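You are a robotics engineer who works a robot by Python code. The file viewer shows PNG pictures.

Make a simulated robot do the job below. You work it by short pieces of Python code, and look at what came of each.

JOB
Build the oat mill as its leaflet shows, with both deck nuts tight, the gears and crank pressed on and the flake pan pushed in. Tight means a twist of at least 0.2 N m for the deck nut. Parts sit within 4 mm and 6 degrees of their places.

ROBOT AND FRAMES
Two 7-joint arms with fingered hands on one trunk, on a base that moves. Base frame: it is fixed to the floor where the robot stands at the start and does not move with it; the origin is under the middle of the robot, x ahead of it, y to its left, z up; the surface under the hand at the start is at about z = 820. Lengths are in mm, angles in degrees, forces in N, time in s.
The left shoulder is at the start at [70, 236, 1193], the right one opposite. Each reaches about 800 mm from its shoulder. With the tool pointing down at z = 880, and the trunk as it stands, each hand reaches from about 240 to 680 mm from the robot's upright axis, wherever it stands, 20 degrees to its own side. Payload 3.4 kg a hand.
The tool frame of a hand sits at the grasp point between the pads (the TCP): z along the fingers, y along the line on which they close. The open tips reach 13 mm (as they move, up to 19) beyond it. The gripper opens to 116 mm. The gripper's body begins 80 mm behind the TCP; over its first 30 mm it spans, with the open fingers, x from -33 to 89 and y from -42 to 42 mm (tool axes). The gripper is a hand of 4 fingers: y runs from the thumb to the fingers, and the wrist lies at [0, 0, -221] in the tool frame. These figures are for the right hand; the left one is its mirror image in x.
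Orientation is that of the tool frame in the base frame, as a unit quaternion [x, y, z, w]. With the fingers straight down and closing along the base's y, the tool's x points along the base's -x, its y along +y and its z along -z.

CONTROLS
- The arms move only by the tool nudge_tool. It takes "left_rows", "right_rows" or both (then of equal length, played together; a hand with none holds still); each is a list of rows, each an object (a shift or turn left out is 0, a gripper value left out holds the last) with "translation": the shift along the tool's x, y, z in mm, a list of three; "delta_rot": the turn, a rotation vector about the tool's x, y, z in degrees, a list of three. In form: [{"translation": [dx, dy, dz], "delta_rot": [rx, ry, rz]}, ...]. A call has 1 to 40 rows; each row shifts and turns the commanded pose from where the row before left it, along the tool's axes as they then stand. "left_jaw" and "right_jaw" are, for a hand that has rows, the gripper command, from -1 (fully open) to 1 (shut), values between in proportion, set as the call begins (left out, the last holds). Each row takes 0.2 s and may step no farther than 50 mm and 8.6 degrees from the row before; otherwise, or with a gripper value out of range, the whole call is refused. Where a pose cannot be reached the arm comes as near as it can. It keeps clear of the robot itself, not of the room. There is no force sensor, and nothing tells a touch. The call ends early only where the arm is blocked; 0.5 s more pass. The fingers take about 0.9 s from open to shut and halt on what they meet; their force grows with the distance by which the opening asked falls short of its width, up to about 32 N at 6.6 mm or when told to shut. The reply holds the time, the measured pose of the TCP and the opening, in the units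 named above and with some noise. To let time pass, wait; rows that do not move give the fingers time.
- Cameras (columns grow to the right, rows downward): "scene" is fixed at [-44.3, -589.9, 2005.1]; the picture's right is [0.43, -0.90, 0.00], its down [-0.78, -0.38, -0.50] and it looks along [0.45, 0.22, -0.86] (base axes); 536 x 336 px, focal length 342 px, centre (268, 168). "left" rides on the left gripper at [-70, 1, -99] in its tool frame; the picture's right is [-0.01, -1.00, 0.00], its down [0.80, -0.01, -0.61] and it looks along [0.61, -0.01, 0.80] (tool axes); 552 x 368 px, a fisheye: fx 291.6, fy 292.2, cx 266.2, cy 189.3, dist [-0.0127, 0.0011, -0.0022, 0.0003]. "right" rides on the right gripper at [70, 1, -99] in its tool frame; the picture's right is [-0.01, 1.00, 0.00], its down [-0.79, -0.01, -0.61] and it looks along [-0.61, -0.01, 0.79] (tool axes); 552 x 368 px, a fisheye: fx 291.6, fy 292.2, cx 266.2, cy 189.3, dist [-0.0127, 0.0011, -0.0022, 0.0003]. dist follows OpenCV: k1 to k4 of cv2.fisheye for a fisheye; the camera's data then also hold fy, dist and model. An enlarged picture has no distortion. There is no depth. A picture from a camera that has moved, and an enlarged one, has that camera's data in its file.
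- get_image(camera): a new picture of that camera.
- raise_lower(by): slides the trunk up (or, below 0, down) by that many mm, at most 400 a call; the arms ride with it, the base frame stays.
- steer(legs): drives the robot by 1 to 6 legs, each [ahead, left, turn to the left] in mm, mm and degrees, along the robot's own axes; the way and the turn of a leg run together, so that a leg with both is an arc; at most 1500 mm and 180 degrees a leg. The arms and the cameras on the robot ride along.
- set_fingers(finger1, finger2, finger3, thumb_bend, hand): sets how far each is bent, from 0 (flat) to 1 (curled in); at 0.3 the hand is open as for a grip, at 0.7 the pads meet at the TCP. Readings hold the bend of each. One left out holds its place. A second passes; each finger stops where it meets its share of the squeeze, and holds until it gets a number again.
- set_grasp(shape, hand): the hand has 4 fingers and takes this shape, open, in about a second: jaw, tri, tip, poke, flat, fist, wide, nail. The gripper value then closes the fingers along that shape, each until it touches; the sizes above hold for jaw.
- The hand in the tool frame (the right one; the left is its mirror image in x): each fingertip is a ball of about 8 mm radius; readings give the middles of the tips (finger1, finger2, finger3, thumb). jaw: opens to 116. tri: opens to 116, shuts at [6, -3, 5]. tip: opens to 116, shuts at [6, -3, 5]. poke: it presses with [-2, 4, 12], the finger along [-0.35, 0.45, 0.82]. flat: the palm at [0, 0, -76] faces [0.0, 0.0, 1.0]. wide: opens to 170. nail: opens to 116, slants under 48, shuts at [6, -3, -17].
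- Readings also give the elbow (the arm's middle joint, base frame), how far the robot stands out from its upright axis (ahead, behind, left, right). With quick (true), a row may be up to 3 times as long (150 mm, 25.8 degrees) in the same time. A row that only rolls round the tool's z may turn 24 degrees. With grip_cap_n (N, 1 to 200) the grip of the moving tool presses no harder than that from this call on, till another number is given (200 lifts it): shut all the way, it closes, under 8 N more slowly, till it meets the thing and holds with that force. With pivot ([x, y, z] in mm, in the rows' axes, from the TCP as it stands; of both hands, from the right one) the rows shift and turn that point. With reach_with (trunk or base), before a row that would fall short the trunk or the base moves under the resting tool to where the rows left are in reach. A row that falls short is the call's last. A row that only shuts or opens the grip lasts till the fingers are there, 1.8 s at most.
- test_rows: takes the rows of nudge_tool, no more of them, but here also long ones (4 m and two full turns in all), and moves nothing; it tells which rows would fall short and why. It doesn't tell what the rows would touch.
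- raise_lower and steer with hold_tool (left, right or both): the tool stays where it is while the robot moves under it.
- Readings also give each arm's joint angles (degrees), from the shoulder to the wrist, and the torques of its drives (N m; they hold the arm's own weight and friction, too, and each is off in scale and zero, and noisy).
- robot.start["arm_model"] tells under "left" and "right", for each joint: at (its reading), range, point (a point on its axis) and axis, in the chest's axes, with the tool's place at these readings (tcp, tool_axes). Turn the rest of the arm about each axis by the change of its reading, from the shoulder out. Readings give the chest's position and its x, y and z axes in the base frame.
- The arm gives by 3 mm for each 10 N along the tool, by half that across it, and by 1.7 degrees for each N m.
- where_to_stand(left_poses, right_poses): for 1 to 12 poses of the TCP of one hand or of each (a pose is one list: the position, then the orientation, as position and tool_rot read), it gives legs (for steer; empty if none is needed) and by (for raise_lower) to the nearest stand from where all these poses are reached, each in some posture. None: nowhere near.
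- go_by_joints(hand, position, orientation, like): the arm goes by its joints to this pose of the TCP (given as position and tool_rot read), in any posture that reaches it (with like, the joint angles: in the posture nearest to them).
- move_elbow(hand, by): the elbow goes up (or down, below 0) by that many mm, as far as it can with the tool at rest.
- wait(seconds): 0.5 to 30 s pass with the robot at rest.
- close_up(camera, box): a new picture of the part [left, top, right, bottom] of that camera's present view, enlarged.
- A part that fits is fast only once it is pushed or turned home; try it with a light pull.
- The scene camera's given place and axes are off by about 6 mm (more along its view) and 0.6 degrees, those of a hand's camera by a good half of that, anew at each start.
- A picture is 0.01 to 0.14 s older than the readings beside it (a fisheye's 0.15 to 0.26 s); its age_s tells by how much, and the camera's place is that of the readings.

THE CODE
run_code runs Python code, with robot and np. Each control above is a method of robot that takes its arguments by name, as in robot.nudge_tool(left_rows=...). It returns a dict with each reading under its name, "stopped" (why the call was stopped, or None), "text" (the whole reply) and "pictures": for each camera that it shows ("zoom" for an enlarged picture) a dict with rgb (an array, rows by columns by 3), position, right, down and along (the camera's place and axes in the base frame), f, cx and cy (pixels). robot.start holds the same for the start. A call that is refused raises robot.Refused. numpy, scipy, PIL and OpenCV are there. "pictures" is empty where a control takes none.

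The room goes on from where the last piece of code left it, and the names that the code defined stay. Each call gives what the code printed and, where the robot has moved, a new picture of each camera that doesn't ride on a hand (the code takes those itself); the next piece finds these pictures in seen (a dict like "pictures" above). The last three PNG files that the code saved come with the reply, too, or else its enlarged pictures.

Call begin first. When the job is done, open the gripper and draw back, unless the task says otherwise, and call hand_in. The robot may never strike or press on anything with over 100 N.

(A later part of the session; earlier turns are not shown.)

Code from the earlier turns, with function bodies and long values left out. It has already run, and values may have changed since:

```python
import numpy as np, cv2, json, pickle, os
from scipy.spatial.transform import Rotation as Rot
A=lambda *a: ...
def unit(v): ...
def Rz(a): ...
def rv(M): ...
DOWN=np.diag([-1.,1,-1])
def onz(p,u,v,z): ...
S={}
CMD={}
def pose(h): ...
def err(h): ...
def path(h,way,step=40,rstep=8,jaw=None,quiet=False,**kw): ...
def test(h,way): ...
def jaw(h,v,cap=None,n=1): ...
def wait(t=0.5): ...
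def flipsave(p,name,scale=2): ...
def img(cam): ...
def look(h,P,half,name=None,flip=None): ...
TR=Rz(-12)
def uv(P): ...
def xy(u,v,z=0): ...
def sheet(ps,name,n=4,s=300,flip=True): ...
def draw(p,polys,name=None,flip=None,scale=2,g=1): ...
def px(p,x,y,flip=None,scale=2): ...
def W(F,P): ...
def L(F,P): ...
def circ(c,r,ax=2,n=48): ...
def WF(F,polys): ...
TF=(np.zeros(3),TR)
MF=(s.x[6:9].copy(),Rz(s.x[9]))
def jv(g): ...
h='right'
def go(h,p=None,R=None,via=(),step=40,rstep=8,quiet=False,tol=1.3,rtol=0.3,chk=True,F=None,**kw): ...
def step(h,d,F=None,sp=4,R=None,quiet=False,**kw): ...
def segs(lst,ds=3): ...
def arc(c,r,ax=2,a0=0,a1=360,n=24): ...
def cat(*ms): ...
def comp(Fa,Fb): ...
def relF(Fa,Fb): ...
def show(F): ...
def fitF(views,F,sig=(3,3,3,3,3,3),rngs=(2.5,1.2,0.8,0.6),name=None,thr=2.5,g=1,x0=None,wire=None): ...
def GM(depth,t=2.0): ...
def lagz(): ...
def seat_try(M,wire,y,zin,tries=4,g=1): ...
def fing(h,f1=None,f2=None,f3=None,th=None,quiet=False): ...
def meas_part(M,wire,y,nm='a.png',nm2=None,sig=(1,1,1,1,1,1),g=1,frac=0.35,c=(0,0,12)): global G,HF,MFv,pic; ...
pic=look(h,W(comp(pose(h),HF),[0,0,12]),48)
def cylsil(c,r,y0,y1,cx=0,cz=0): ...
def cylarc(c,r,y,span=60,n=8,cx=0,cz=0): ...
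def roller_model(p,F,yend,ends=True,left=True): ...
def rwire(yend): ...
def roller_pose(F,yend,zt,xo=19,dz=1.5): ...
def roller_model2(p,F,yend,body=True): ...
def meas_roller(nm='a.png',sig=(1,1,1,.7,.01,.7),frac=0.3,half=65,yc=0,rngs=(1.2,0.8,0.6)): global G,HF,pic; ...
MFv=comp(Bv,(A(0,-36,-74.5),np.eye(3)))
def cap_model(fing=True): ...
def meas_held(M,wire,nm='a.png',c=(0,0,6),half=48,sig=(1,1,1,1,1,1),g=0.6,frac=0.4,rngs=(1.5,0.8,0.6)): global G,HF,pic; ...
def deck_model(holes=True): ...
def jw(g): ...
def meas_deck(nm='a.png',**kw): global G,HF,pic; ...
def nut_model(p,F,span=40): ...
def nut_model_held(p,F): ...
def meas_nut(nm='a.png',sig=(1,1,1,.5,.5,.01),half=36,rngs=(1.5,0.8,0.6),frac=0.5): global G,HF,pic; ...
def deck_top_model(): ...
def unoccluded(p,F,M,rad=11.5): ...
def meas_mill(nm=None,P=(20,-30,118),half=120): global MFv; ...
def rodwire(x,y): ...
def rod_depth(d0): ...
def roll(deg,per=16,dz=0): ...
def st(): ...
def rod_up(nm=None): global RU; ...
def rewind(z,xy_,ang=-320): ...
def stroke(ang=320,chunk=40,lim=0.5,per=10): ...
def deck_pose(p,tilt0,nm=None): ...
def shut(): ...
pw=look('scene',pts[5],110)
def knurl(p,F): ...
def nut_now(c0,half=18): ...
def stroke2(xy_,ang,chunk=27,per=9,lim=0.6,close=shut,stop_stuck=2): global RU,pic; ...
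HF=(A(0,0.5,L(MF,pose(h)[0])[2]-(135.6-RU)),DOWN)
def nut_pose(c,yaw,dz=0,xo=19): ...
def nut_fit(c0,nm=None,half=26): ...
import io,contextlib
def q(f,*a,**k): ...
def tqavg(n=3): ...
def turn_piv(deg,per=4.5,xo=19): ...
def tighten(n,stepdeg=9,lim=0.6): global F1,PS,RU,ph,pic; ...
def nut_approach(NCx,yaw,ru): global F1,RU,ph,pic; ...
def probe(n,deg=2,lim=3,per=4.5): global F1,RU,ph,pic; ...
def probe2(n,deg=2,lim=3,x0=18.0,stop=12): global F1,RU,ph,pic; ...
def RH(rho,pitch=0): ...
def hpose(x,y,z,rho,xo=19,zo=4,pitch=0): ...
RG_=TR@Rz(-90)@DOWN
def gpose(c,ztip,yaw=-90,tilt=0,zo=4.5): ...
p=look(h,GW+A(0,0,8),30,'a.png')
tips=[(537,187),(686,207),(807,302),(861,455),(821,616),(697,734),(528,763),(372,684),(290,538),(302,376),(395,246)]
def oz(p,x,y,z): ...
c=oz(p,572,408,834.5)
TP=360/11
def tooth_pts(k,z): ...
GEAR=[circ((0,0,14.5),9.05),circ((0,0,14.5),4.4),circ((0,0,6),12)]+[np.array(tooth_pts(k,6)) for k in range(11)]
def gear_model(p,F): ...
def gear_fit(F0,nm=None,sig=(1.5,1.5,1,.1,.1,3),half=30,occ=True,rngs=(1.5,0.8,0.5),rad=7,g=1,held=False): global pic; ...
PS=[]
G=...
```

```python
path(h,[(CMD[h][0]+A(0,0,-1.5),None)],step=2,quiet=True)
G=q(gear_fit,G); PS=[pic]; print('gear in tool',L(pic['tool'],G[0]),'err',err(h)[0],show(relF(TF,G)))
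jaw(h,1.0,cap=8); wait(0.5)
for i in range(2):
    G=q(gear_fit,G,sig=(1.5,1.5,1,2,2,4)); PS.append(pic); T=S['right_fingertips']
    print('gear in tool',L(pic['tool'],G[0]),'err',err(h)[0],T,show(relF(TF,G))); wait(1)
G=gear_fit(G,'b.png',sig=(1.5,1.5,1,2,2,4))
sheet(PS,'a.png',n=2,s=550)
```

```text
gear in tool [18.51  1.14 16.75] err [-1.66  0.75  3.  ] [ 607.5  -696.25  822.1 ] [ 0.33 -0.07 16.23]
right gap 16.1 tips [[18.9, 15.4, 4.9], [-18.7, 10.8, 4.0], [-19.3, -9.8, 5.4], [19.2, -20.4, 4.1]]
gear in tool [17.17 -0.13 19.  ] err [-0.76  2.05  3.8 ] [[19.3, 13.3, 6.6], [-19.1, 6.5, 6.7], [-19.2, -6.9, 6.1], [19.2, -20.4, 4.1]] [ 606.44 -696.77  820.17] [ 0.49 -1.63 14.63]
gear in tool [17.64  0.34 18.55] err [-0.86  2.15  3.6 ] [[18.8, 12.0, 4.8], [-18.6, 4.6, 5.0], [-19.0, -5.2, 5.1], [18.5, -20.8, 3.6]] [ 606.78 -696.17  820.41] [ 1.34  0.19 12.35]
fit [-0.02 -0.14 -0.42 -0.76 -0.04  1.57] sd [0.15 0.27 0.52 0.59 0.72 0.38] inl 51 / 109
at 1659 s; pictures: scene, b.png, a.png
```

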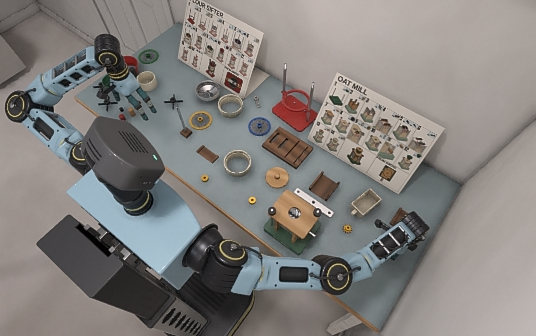

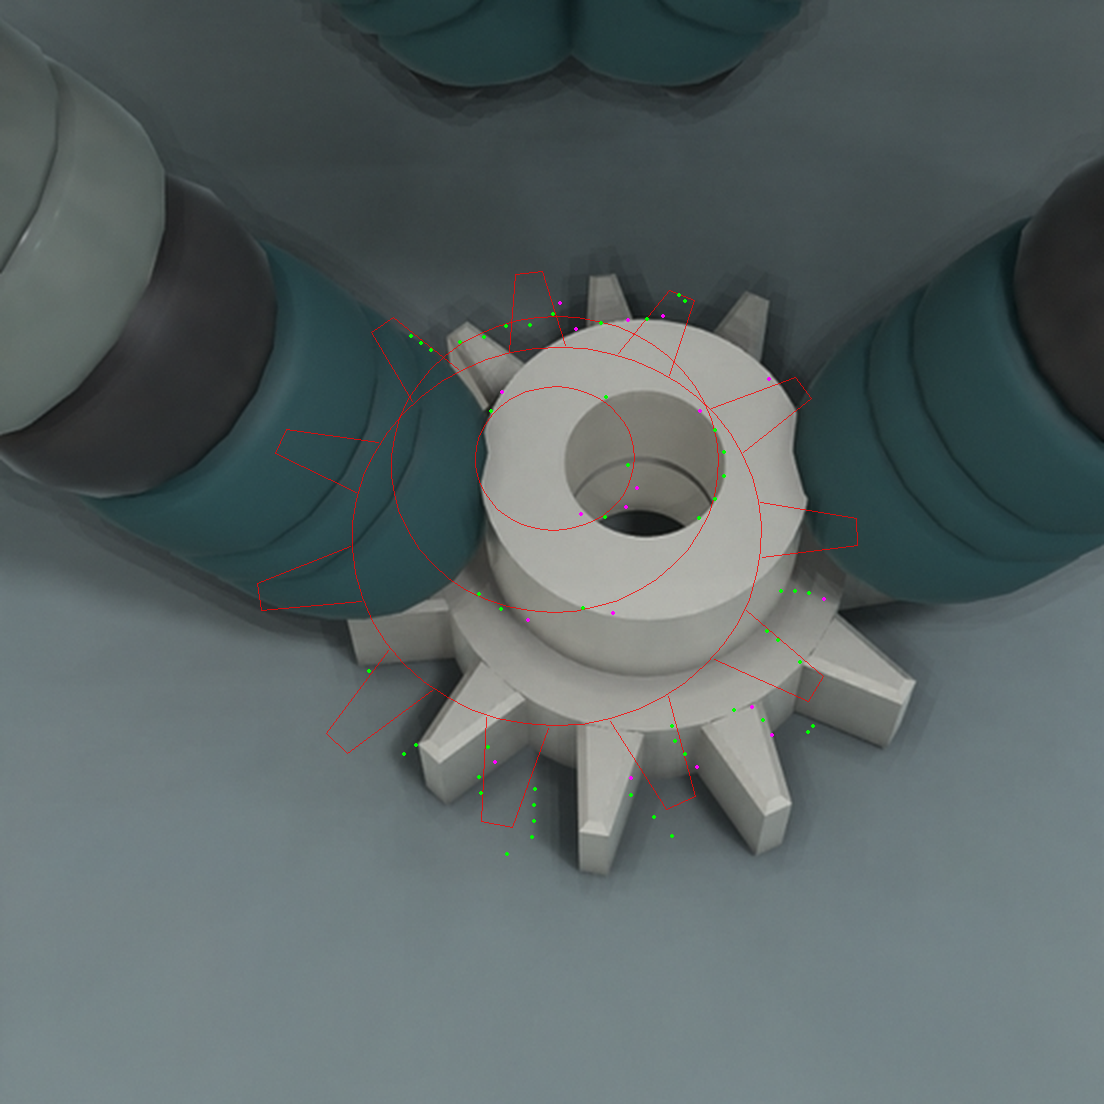

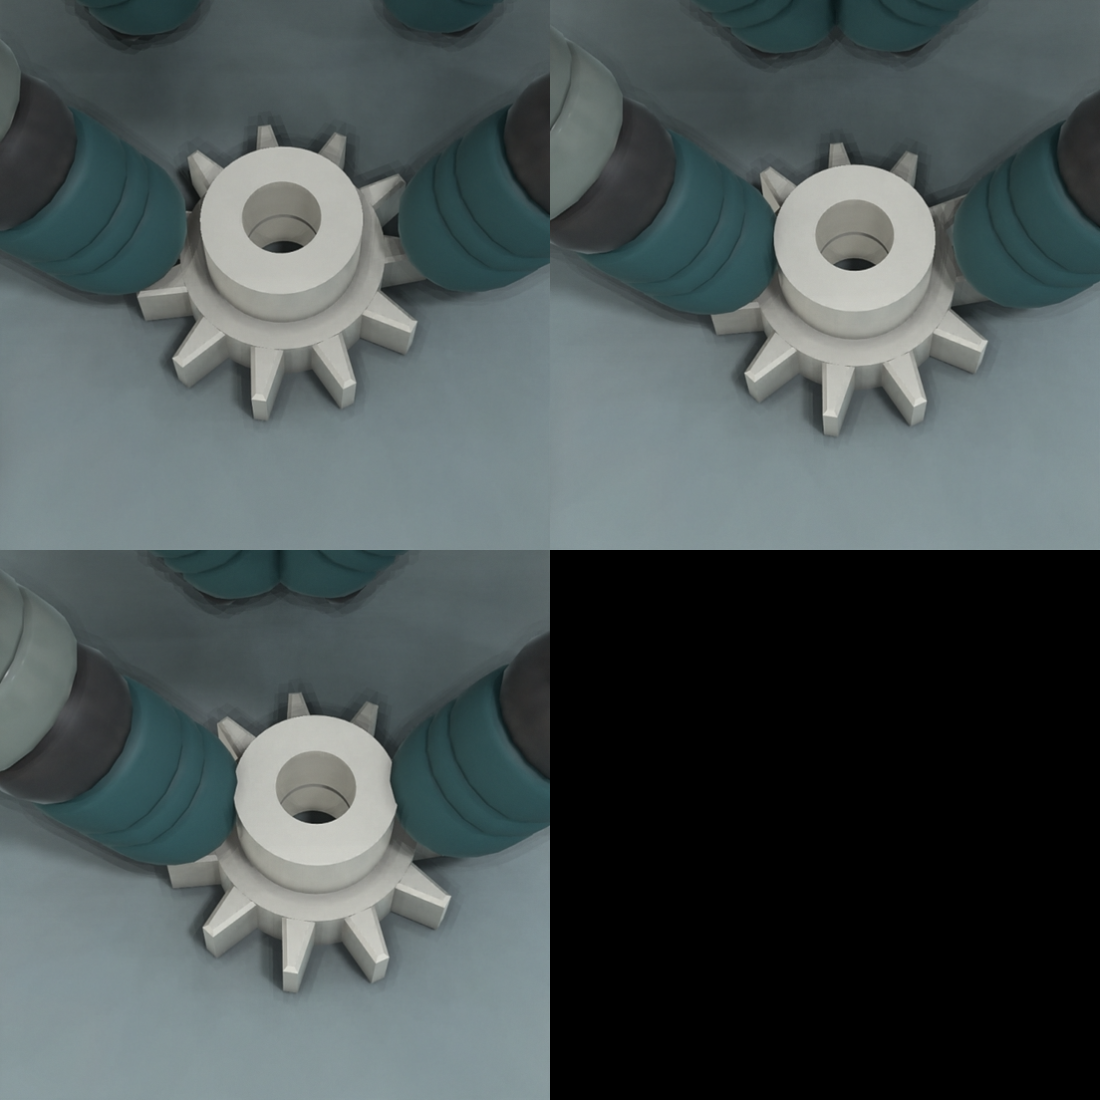

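```python
G=(W(pose(h),[18,-4.3,17.5]),TR@Rz(14.5))
G=gear_fit(G,sig=(1.5,1.5,1,2,2,4),rngs=(2,1,0.5)); HF=relF(pic['tool'],G); print(HF[0],rv(DOWN@HF[1]))
path(h,[(CMD[h][0]+A(0,0,12),None)],step=4,quiet=True)
PS=[]
def gheld(nm=None,rngs=(1.5,0.8,0.5),g=1):
    global G,HF
    b=io.StringIO()
    with contextlib.redirect_stdout(b): G=gear_fit(comp(pose(h),HF),nm,sig=(1.5,1.5,1,3,3,4),rngs=rngs,held=True,g=g)
    HF=relF(pic['tool'],G); ax=-HF[1][:,2]; T=S['right_fingertips']
    print('held',HF[0],'axis tilt x,y',np.degrees(np.arcsin(ax[:2])).round(1),'phase',round(np.degrees(np.arctan2(HF[1][1,0],HF[1][0,0])),1),'tips',T[0],T[3],b.getvalue().split('inl')[-1].strip(),'t',S['clock'])
for i in range(3):
    gheld('b.png'); PS.append(pic); print(uv(G[0])); wait(2)
gheld('b.png')
```

```text
fit [-0.03  0.42  0.32  0.63 -0.4   0.04] sd [0.09 0.15 0.29 0.33 0.39 0.23] inl 110 / 113
[18.65 -4.43 17.51] [  0.6    0.06 104.91]
held [18.9  -4.65 17.4 ] axis tilt x,y [2.3 0.1] phase 75.1 tips [19.3, 11.1, 5.4] [18.5, -20.8, 3.6] 109 / 109 t 1659.7
[ 601.06 -696.7   830.76]
held [18.95 -4.64 17.35] axis tilt x,y [2.4 0.2] phase 75.0 tips [19.3, 11.1, 5.4] [18.5, -20.8, 3.6] 108 / 108 t 1661.7
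[ 601.21 -696.73  830.86]
held [18.95 -4.64 17.34] axis tilt x,y [2.4 0.2] phase 75.0 tips [19.3, 11.1, 5.4] [18.5, -20.8, 3.6] 108 / 108 t 1663.7
[ 601.21 -696.73  830.86]
held [18.95 -4.64 17.34] axis tilt x,y [2.4 0.2] phase 75.0 tips [19.3, 11.1, 5.4] [18.5, -20.8, 3.6] 108 / 108 t 1665.7
at 1666 s; pictures: scene, b.png
```

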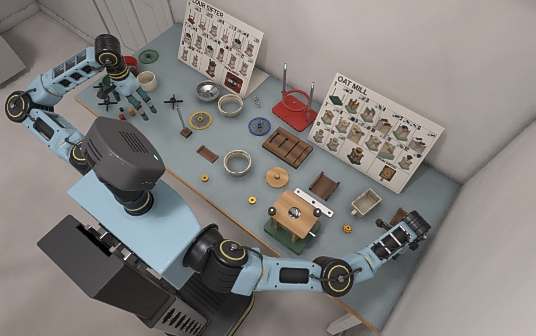

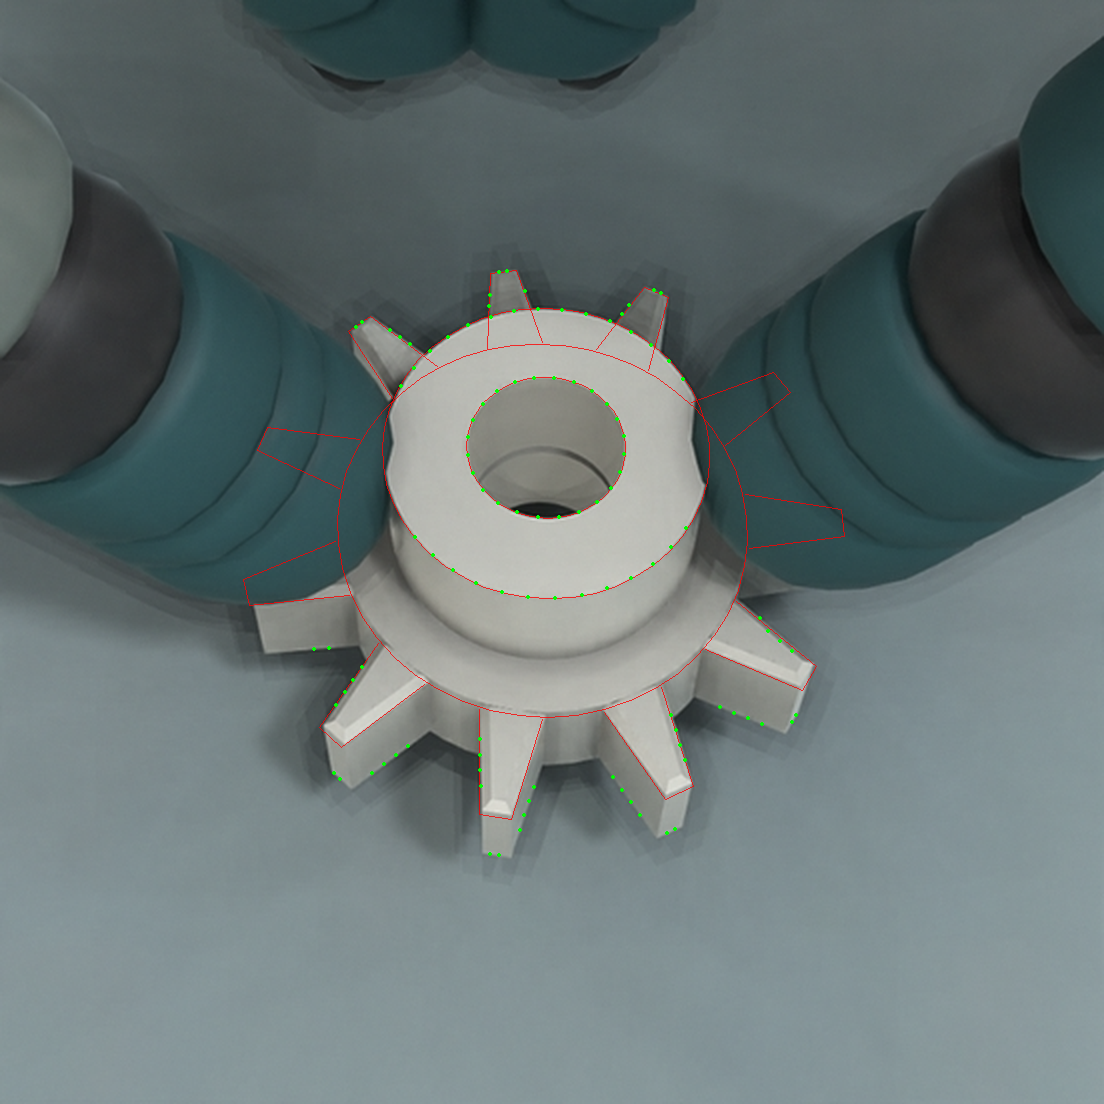

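```python
def gear_target(x,y,z,rho):
    """tool pose that puts the held gear's disc centre at (x,y,z) with its axis along the shaft"""
    R=RH(rho); ax=R@HF[1][:,2]; want=-MF[1][:,1]; w=np.cross(ax,want); R=Rot.from_rotvec(unit(w)*np.arcsin(np.linalg.norm(w))).as_matrix()@R if np.linalg.norm(w)>1e-6 else R
    return (W(MF,[x,y,z])-R@HF[0],R)
step(h,A(0,0,70),TF,15)
go(h,xy(500,-535,965),RG_,via=[(xy(560,-620,950),RG_)],step=25)
gheld()
T1=gear_target(15.5-10,-102,88.6-16,32)
print(test(h,[(T1[0]+A(0,0,25),T1[1]),T1]))
```

```text
right at [ 606.51 -715.95  916.7 ] err [-1.1  -0.39 -0.3 ] rot [ 0.07  0.09 -0.34] gap 12.1
right at [ 500.81 -534.66  964.4 ] err [ 0.81  0.34 -0.6 ] rot [-0.06  0.25  0.07] gap 12.1 q [ 34  83 -34 115  85 -92  29] elb [ 224. -660. 1179.]
held [18.91 -4.58 17.62] axis tilt x,y [3.4 0.2] phase 74.8 tips [19.3, 11.1, 5.4] [18.5, -20.8, 3.6] 100 / 108 t 1672.3
every row is in reach
right fingertips at the last pose, as now bent (base frame): [[370.0, -605.0, 914.0], [345.0, -602.0, 885.0], [336.0, -600.0, 891.0], [343.0, -601.0, 931.0]]
at 1672 s; pictures: scene, 2644_zoom.png
```

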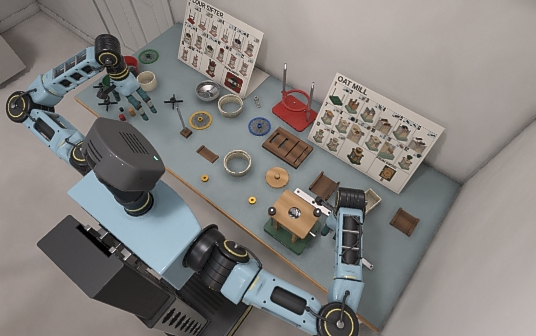

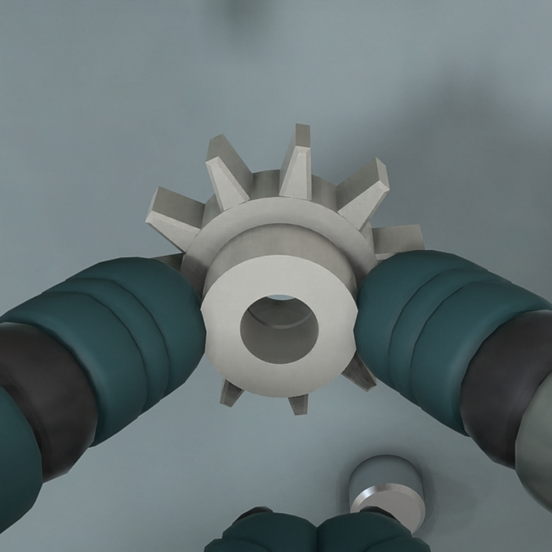

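```python
from scipy.spatial.transform import Slerp
def interp(T0,T1,s):
    R=Slerp([0,1],Rot.from_matrix([T0[1],T1[1]]))(s).as_matrix(); return (T0[0]*(1-s)+T1[0]*s,R)
def wr(): T=pose(h); print('wrist',uv(T[0]-221*T[1][:,2]),'elbow',uv(S[h+'_elbow']),'chest',S['chest position'][2])
T0=CMD[h]; T1u=(T1[0]+A(0,0,25),T1[1])
for s in (0.35,0.7,1.0):
    go(h,*interp(T0,T1u,s),rstep=5); wr()
gheld('a.png')
go(h,*T1,step=10); wr()
flipsave(img(h),'b.png')
pv=look(h,W(MF,[10,-62,88.6]),55,'c.png')
```

```text
right at [ 489.22 -530.17  953.6 ] err [-0.15 -0.18  0.78] rot [ 0.03 -0.22  0.14] gap 12.1 q [ 27  86 -35  97 116 -86  14] elb [ 211. -664. 1184.]
wrist [ 514.21 -640.61 1143.39] elbow [ 210.64 -663.91 1184.2 ] chest 1204.5
right at [ 477.85 -522.87  941.4 ] err [-0.89  2.1   0.76] rot [-0.01 -0.26  0.18] gap 12.1 q [ 20  78 -36  76 140 -94   4] elb [ 220. -652. 1143.]
wrist [ 505.15 -715.01 1047.14] elbow [ 219.95 -652.43 1143.5 ] chest 1204.5
right at [ 470.26 -521.32  930.3 ] err [ 0.63 -0.64  0.1 ] rot [-0.01 -0.11 -0.34] gap 12.1 q [  17   65  -38   57  156 -107    2] elb [ 234. -630. 1087.]
wrist [ 478.12 -741.93  940.85] elbow [ 233.99 -629.51 1087.3 ] chest 1206.2
held [18.64 -4.71 17.87] axis tilt x,y [ 1.4 -0.1] phase 74.9 tips [19.3, 11.1, 5.4] [18.5, -20.8, 3.6] 107 / 107 t 1681.4
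right at [ 470.62 -521.55  905.8 ] err [ 0.99 -0.87  0.6 ] rot [ 0.08  0.06 -0.31] gap 12.1 q [  20   60  -39   49  152 -110   -1] elb [ 248. -618. 1074.]
wrist [ 478.64 -742.16  916.14] elbow [ 247.93 -617.65 1074.4 ] chest 1206.2
at 1684 s; pictures: scene, a.png, b.png, c.png
```

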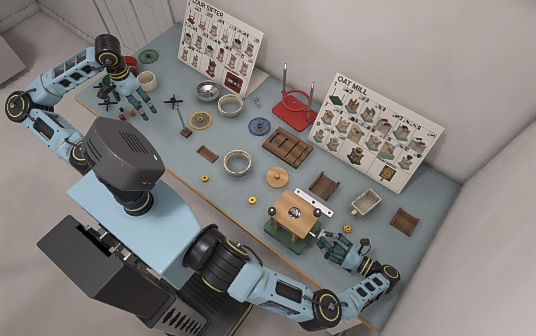

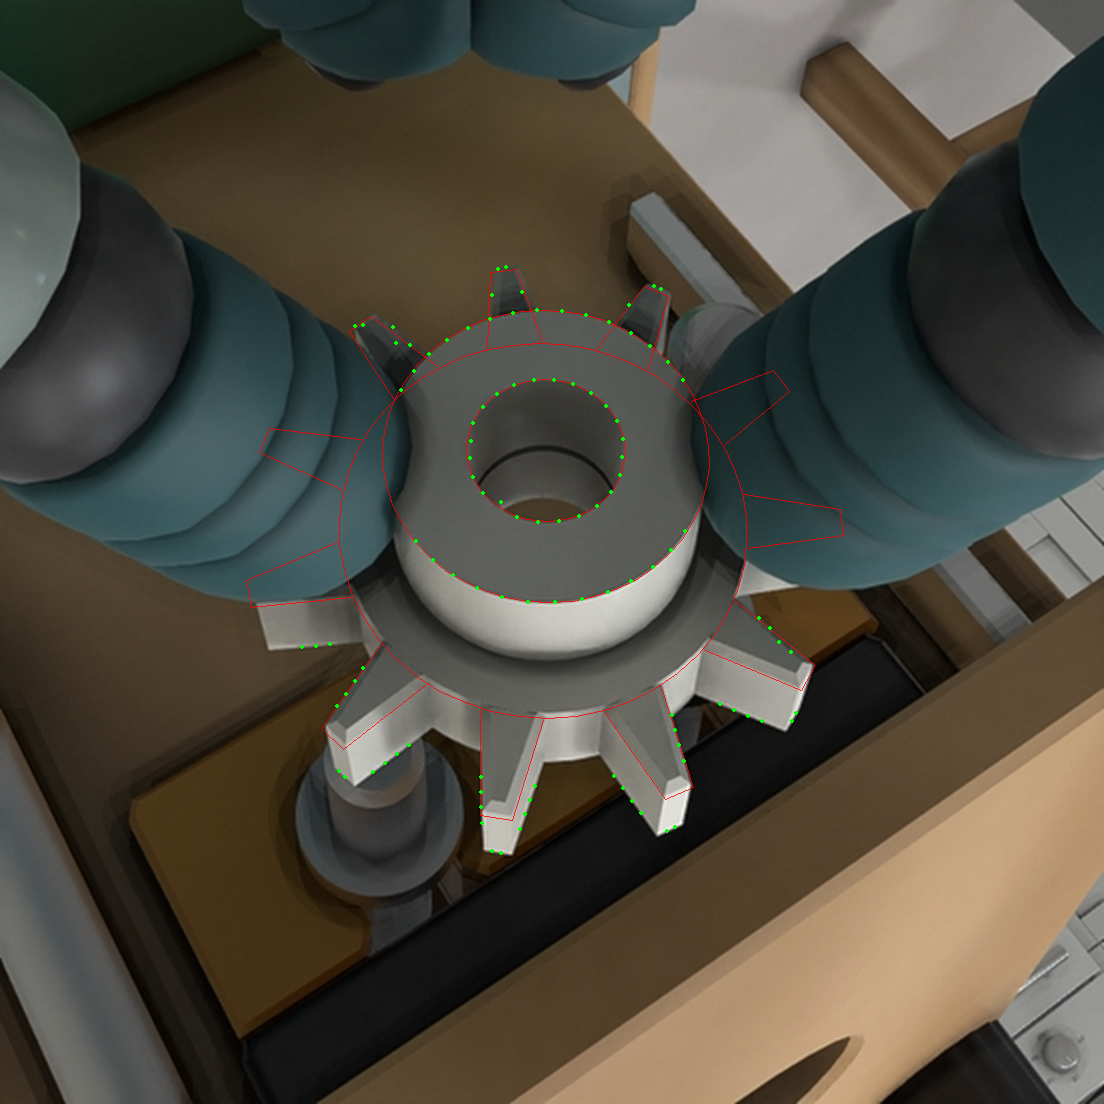

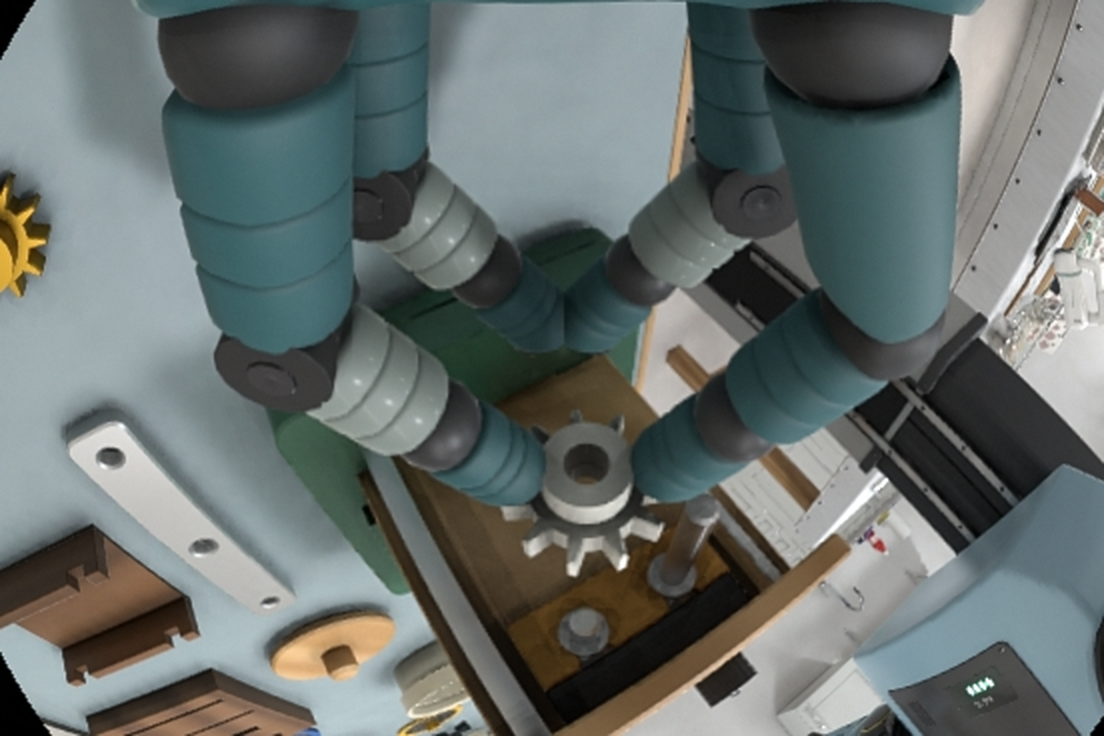

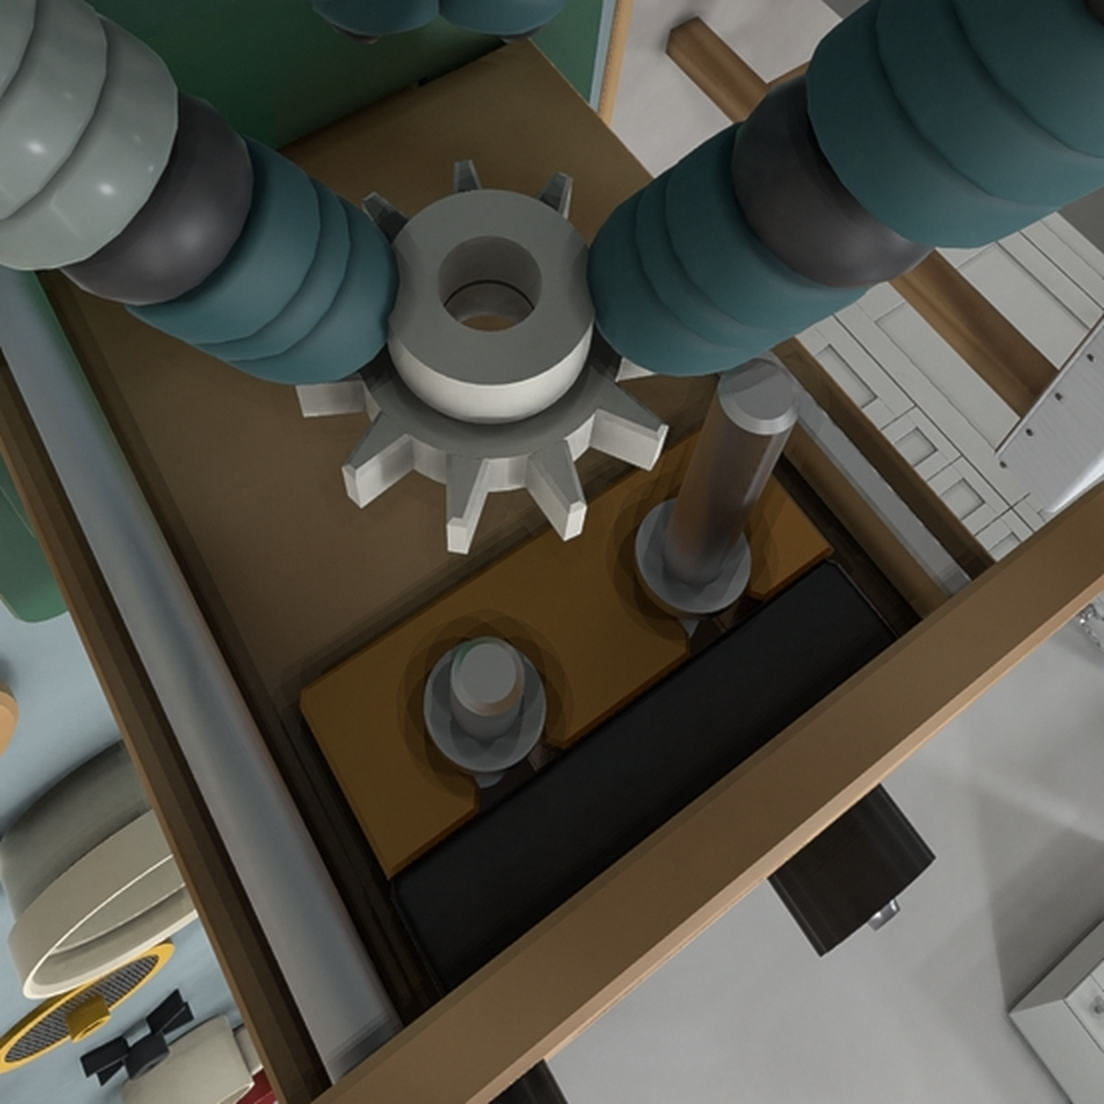

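```python
XS,XL,ZA=15.5,-15.7,88.6
def sidewire(ys=-62,yl=-94.5,cs=-51,cl=-52):
    w=[circ((XS,ys,ZA),3,1),circ((XS,ys+1,ZA),4,1),circ((XS,cs,ZA),6.5,1),circ((XL,yl,ZA),3,1),circ((XL,yl+1,ZA),4,1),circ((XL,cl,ZA),6.5,1)]
    w+=[np.array([[-50,-72,z],[50,-72,z]]) for z in(110,118)]+[np.array([[42,-60,0],[42,-60,110.]]),np.array([[-52,-41,110],[-52,-41,0],[52,-41,0],[52,-41,110.]])]
    return w
pv=look(h,W(MF,[3,-62,92]),34)
draw(pv,(WF(MF,sidewire()),),'a.png',g=0.6)
print(L(MF,pv['position']))
```

```text
[  38.7  -211.28  118.1 ]
at 1684 s; pictures: a.png
```

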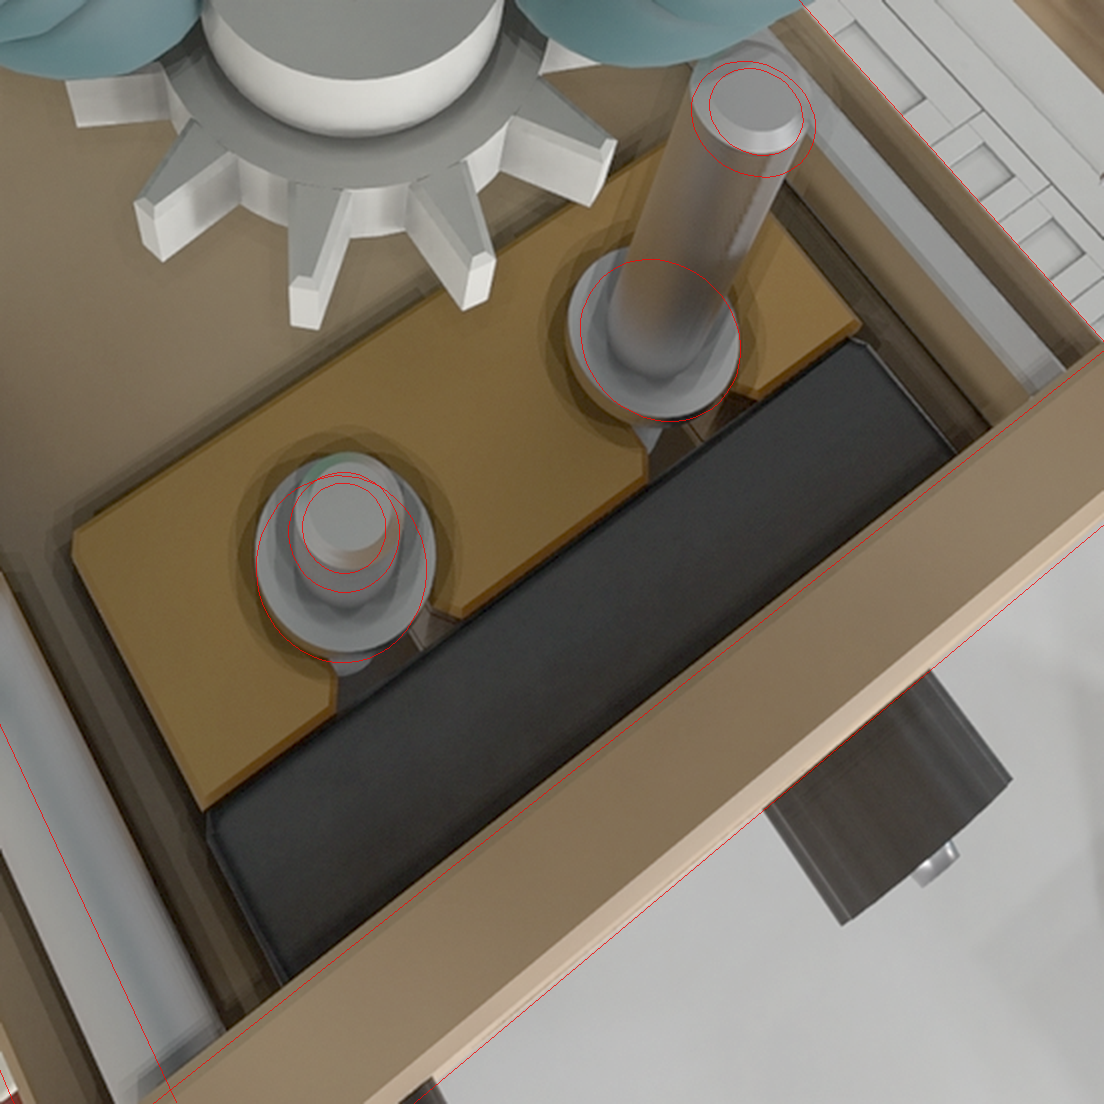

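```python
def vsil(c,cx,cy,r,z0,z1):
    d=np.hypot(c[0]-cx,c[1]-cy); a=np.arctan2(c[1]-cy,c[0]-cx); b=np.arccos(r/d)
    return [((cx+r*np.cos(a+s*b),cy+r*np.sin(a+s*b),z0),(cx+r*np.cos(a+s*b),cy+r*np.sin(a+s*b),z1)) for s in(-1,1)]
def hide_held(p,F,M,spheres):
    P,T=M; Pw=W(F,P); c=p['position']; keep=np.ones(len(P),bool); D=Pw-c
    for X,r in spheres:
        u=((X-c)@D.T/(D*D).sum(1)).clip(0,1); keep&=np.linalg.norm(c+D*u[:,None]-X,axis=1)>r
    return P[keep],T[keep]
def side_model(p,F,spheres=()):
    c=L(F,p['position']); zr=min(108,c[2]+(110-c[2])*(-60-c[1])/(-72-c[1])-3); zp=min(108,c[2]+(110-c[2])*(-41-c[1])/(-72-c[1])-3)
    s=[((-48,-72,110.3),(48,-72,110.3)),((-48,-72,117),(48,-72,117))]+vsil(c,42,-60,4,8,zr)+vsil(c,42,-60,12.9,120,131)+[((-52,-41,8),(-52,-41,zp))]
    s+=[((-60,-80,-0.8),(60,-80,-0.8))] if False else []
    M=unoccluded(p,F,segs(s,ds=2.0),rad=10); return hide_held(p,F,M,spheres)
def track(nm=None,P=(10,-62,88),half=75,spheres=None,sig=(1.5,1.0,1.5,.15,.15,.15),rngs=(2,1,0.6)):
    global MFv,pw
    pw=look(h,W(MF,P),half)
    if spheres is None: spheres=[(W(comp(pw['tool'],HF),[0,0,3]),19.5)]
    MFv=fitF([(pw,side_model(pw,MF,spheres))],MF,sig=sig,rngs=rngs,name=nm,wire=sidewire(),g=0.6); return relF(pw['tool'],MFv)
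MT=track('a.png')
pv=look(h,W(MF,[3,-62,92]),34); Fv=comp(pv['tool'],MT); c=L(Fv,pv['position'])
def shaft_model(c,x,ye,yc):
    return cat(arc((x,ye+1,ZA),4,1,0,360,30),arc((x,ye,ZA),3,1,0,360,20),cylarc(c,7,yc,span=110,n=20,cx=x,cz=ZA))
Fs=fitF([(pv,shaft_model(c,XS,-62,-51))],Fv,sig=(1.5,.3,1.5,.01,.01,.01),rngs=(1.8,0.9,0.5),thr=1,name='b.png',wire=sidewire()[:3],g=0.6); print('short end',L(Fv,W(Fs,[XS,-62,ZA])))
Fl=fitF([(pv,cat(shaft_model(c,XL,-94.5,-52),segs(cylsil(c,4,-90,-58,XL,ZA))))],Fv,sig=(1.5,1.5,1.5,.01,.01,.01),rngs=(1.8,0.9,0.5),thr=1,name='c.png',wire=sidewire()[3:6],g=0.6); print('long end',L(Fv,W(Fl,[XL,-94.5,ZA])))
```

```text
fit [-0.51  1.53 -0.63  0.16  0.03 -0.04] sd [0.15 0.26 0.16 0.12 0.04 0.14] inl 203 / 205
fit [-0.77 -0.13 -0.42  0.   -0.   -0.  ] sd [0.07 0.29 0.07 0.01 0.01 0.01] inl 69 / 70
short end [ 14.73 -62.13  88.18]
fit [ 0.96 -4.34  0.32 -0.    0.   -0.  ] sd [0.26 0.59 0.15 0.01 0.01 0.01] inl 80 / 92
long end [-14.74 -98.84  88.92]
at 1684 s; pictures: a.png, b.png, c.png
```

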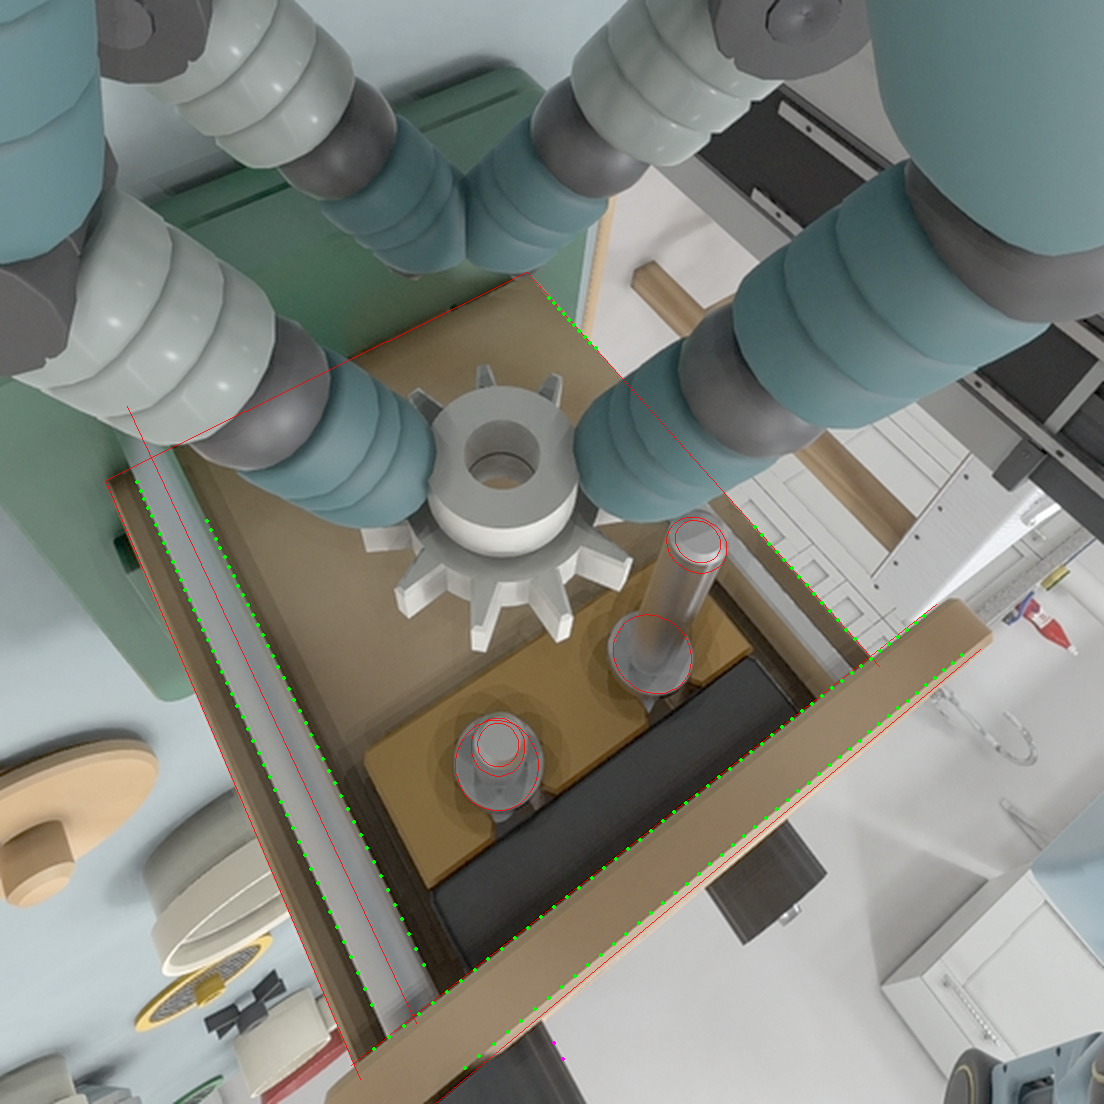

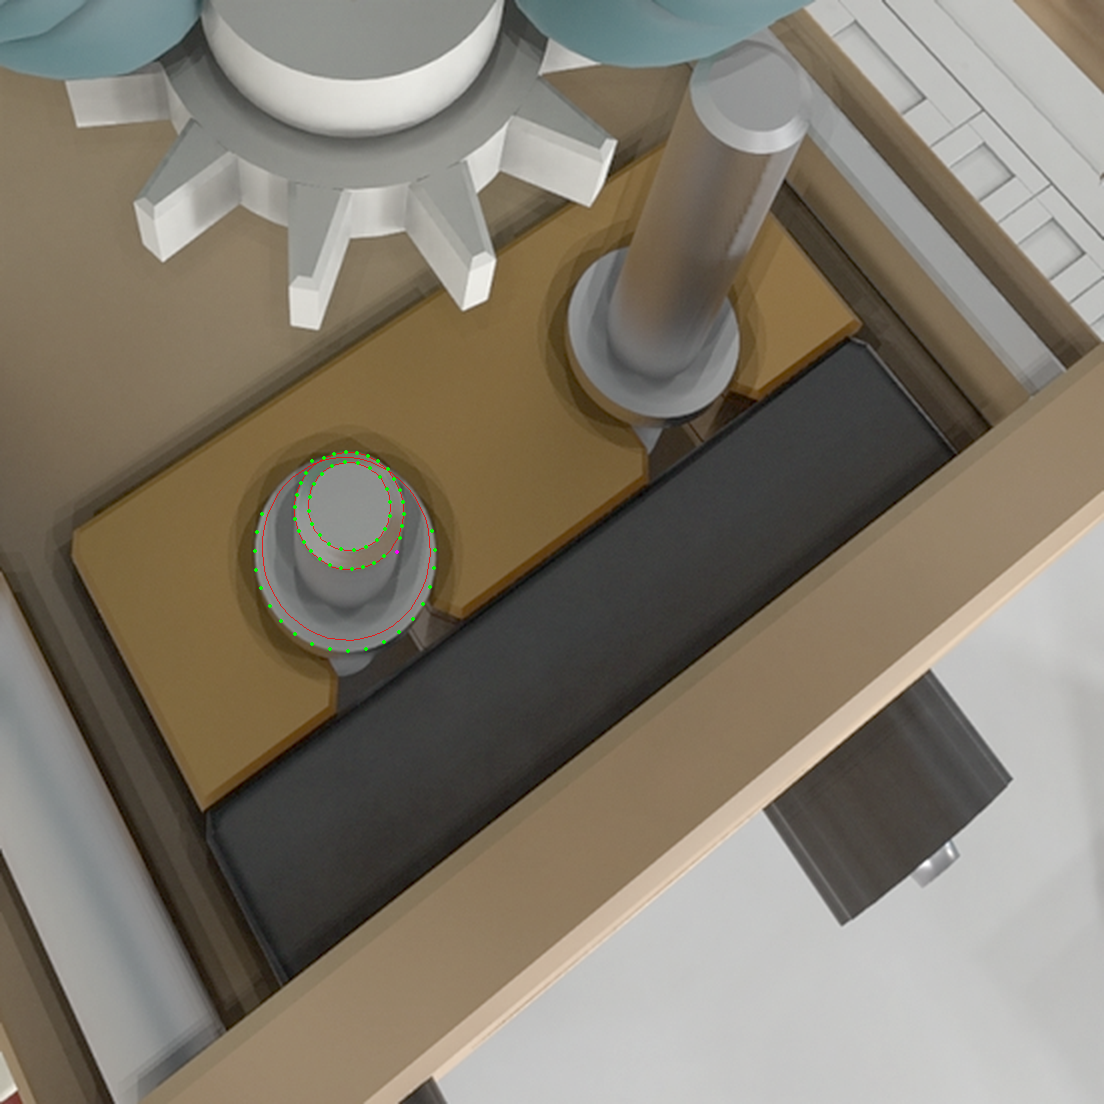

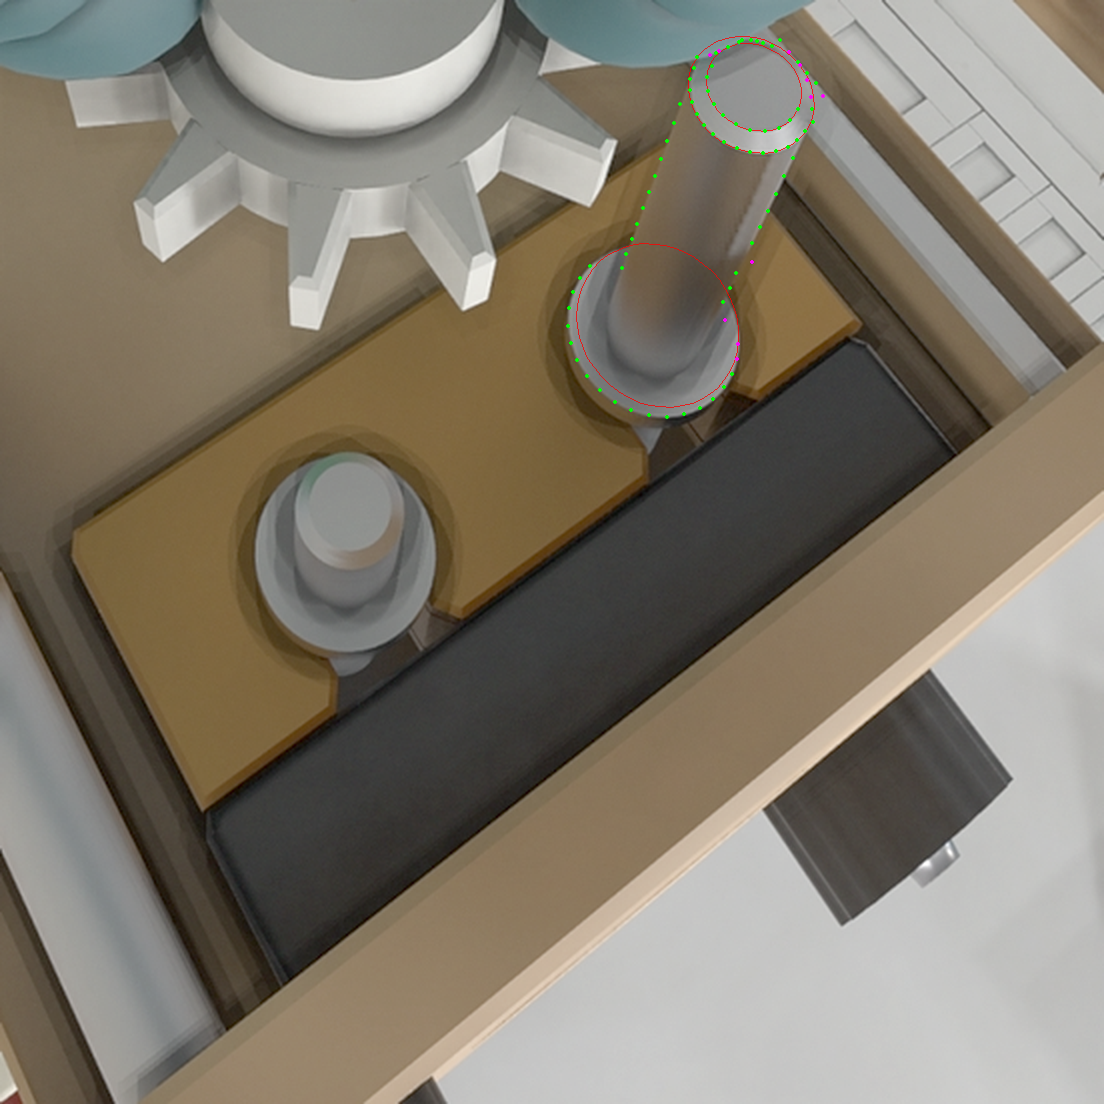

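```python
def gstate(nm=None,nm2=None,meas=None):
    """gear (or other held part) in the tracked mill frame"""
    global GM,MT
    q(meas or gheld,nm2,g=0.7); MT=q(track,nm); GM=relF(MT,HF); ax=GM[1][:,2]
    print('part at',GM[0].round(2),'axis lean x,z',np.degrees(np.arcsin(ax[[0,2]])).round(1),'in tool',HF[0].round(2),'mill seen',L(MF,W(MFv,[0,-62,88]))-A(0,-62,88),'err',err(h)[0]@MF[1])
    return GM
def galign(x,y,z,rot=True,sp=8):
    T=CMD[h]; Tm=pose(h); R=T[1]; d=MF[1]@(A(x,y,z)-GM[0]); piv=W(T,HF[0])
    if rot:
        w=np.cross(GM[1][:,2],A(0,-1,0)); R=Rot.from_rotvec(MF[1]@w).as_matrix()@R
    return path(h,[(piv+d-R@HF[0],R)],step=sp,quiet=True)
SX,SZ=14.9,88.35
gstate(); galign(SX,-104,SZ); gstate(); galign(SX,-88,SZ); gstate(); galign(SX,-73,SZ); gstate('a.png','b.png'); wr()
```

```text
part at [   6.78 -103.87   74.35] axis lean x,z [1.5 1.6] in tool [18.55 -4.78 17.89] mill seen [-0.51  1.28 -0.81] err [ 0.98 -0.88  0.6 ]
part at [  13.54 -102.46   87.98] axis lean x,z [0.5 0. ] in tool [18.54 -4.75 17.91] mill seen [-0.21  0.74 -0.42] err [-0.13  0.16  0.23]
part at [ 14.12 -91.24  88.83] axis lean x,z [-0.6 -0.4] in tool [18.61 -4.73 17.98] mill seen [-0.25  1.87  0.08] err [-1.43 -2.44  1.28]
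part at [ 15.69 -67.12  88.92] axis lean x,z [ 0.1 -0.2] in tool [18.52 -4.8  17.96] mill seen [-0.79 -2.2  -0.08] err [-1.65 -0.85  2.03]
wrist [ 480.65 -709.32  925.01] elbow [ 227.56 -626.17 1072.  ] chest 1204.8
at 1687 s; pictures: scene, b.png, a.png
```

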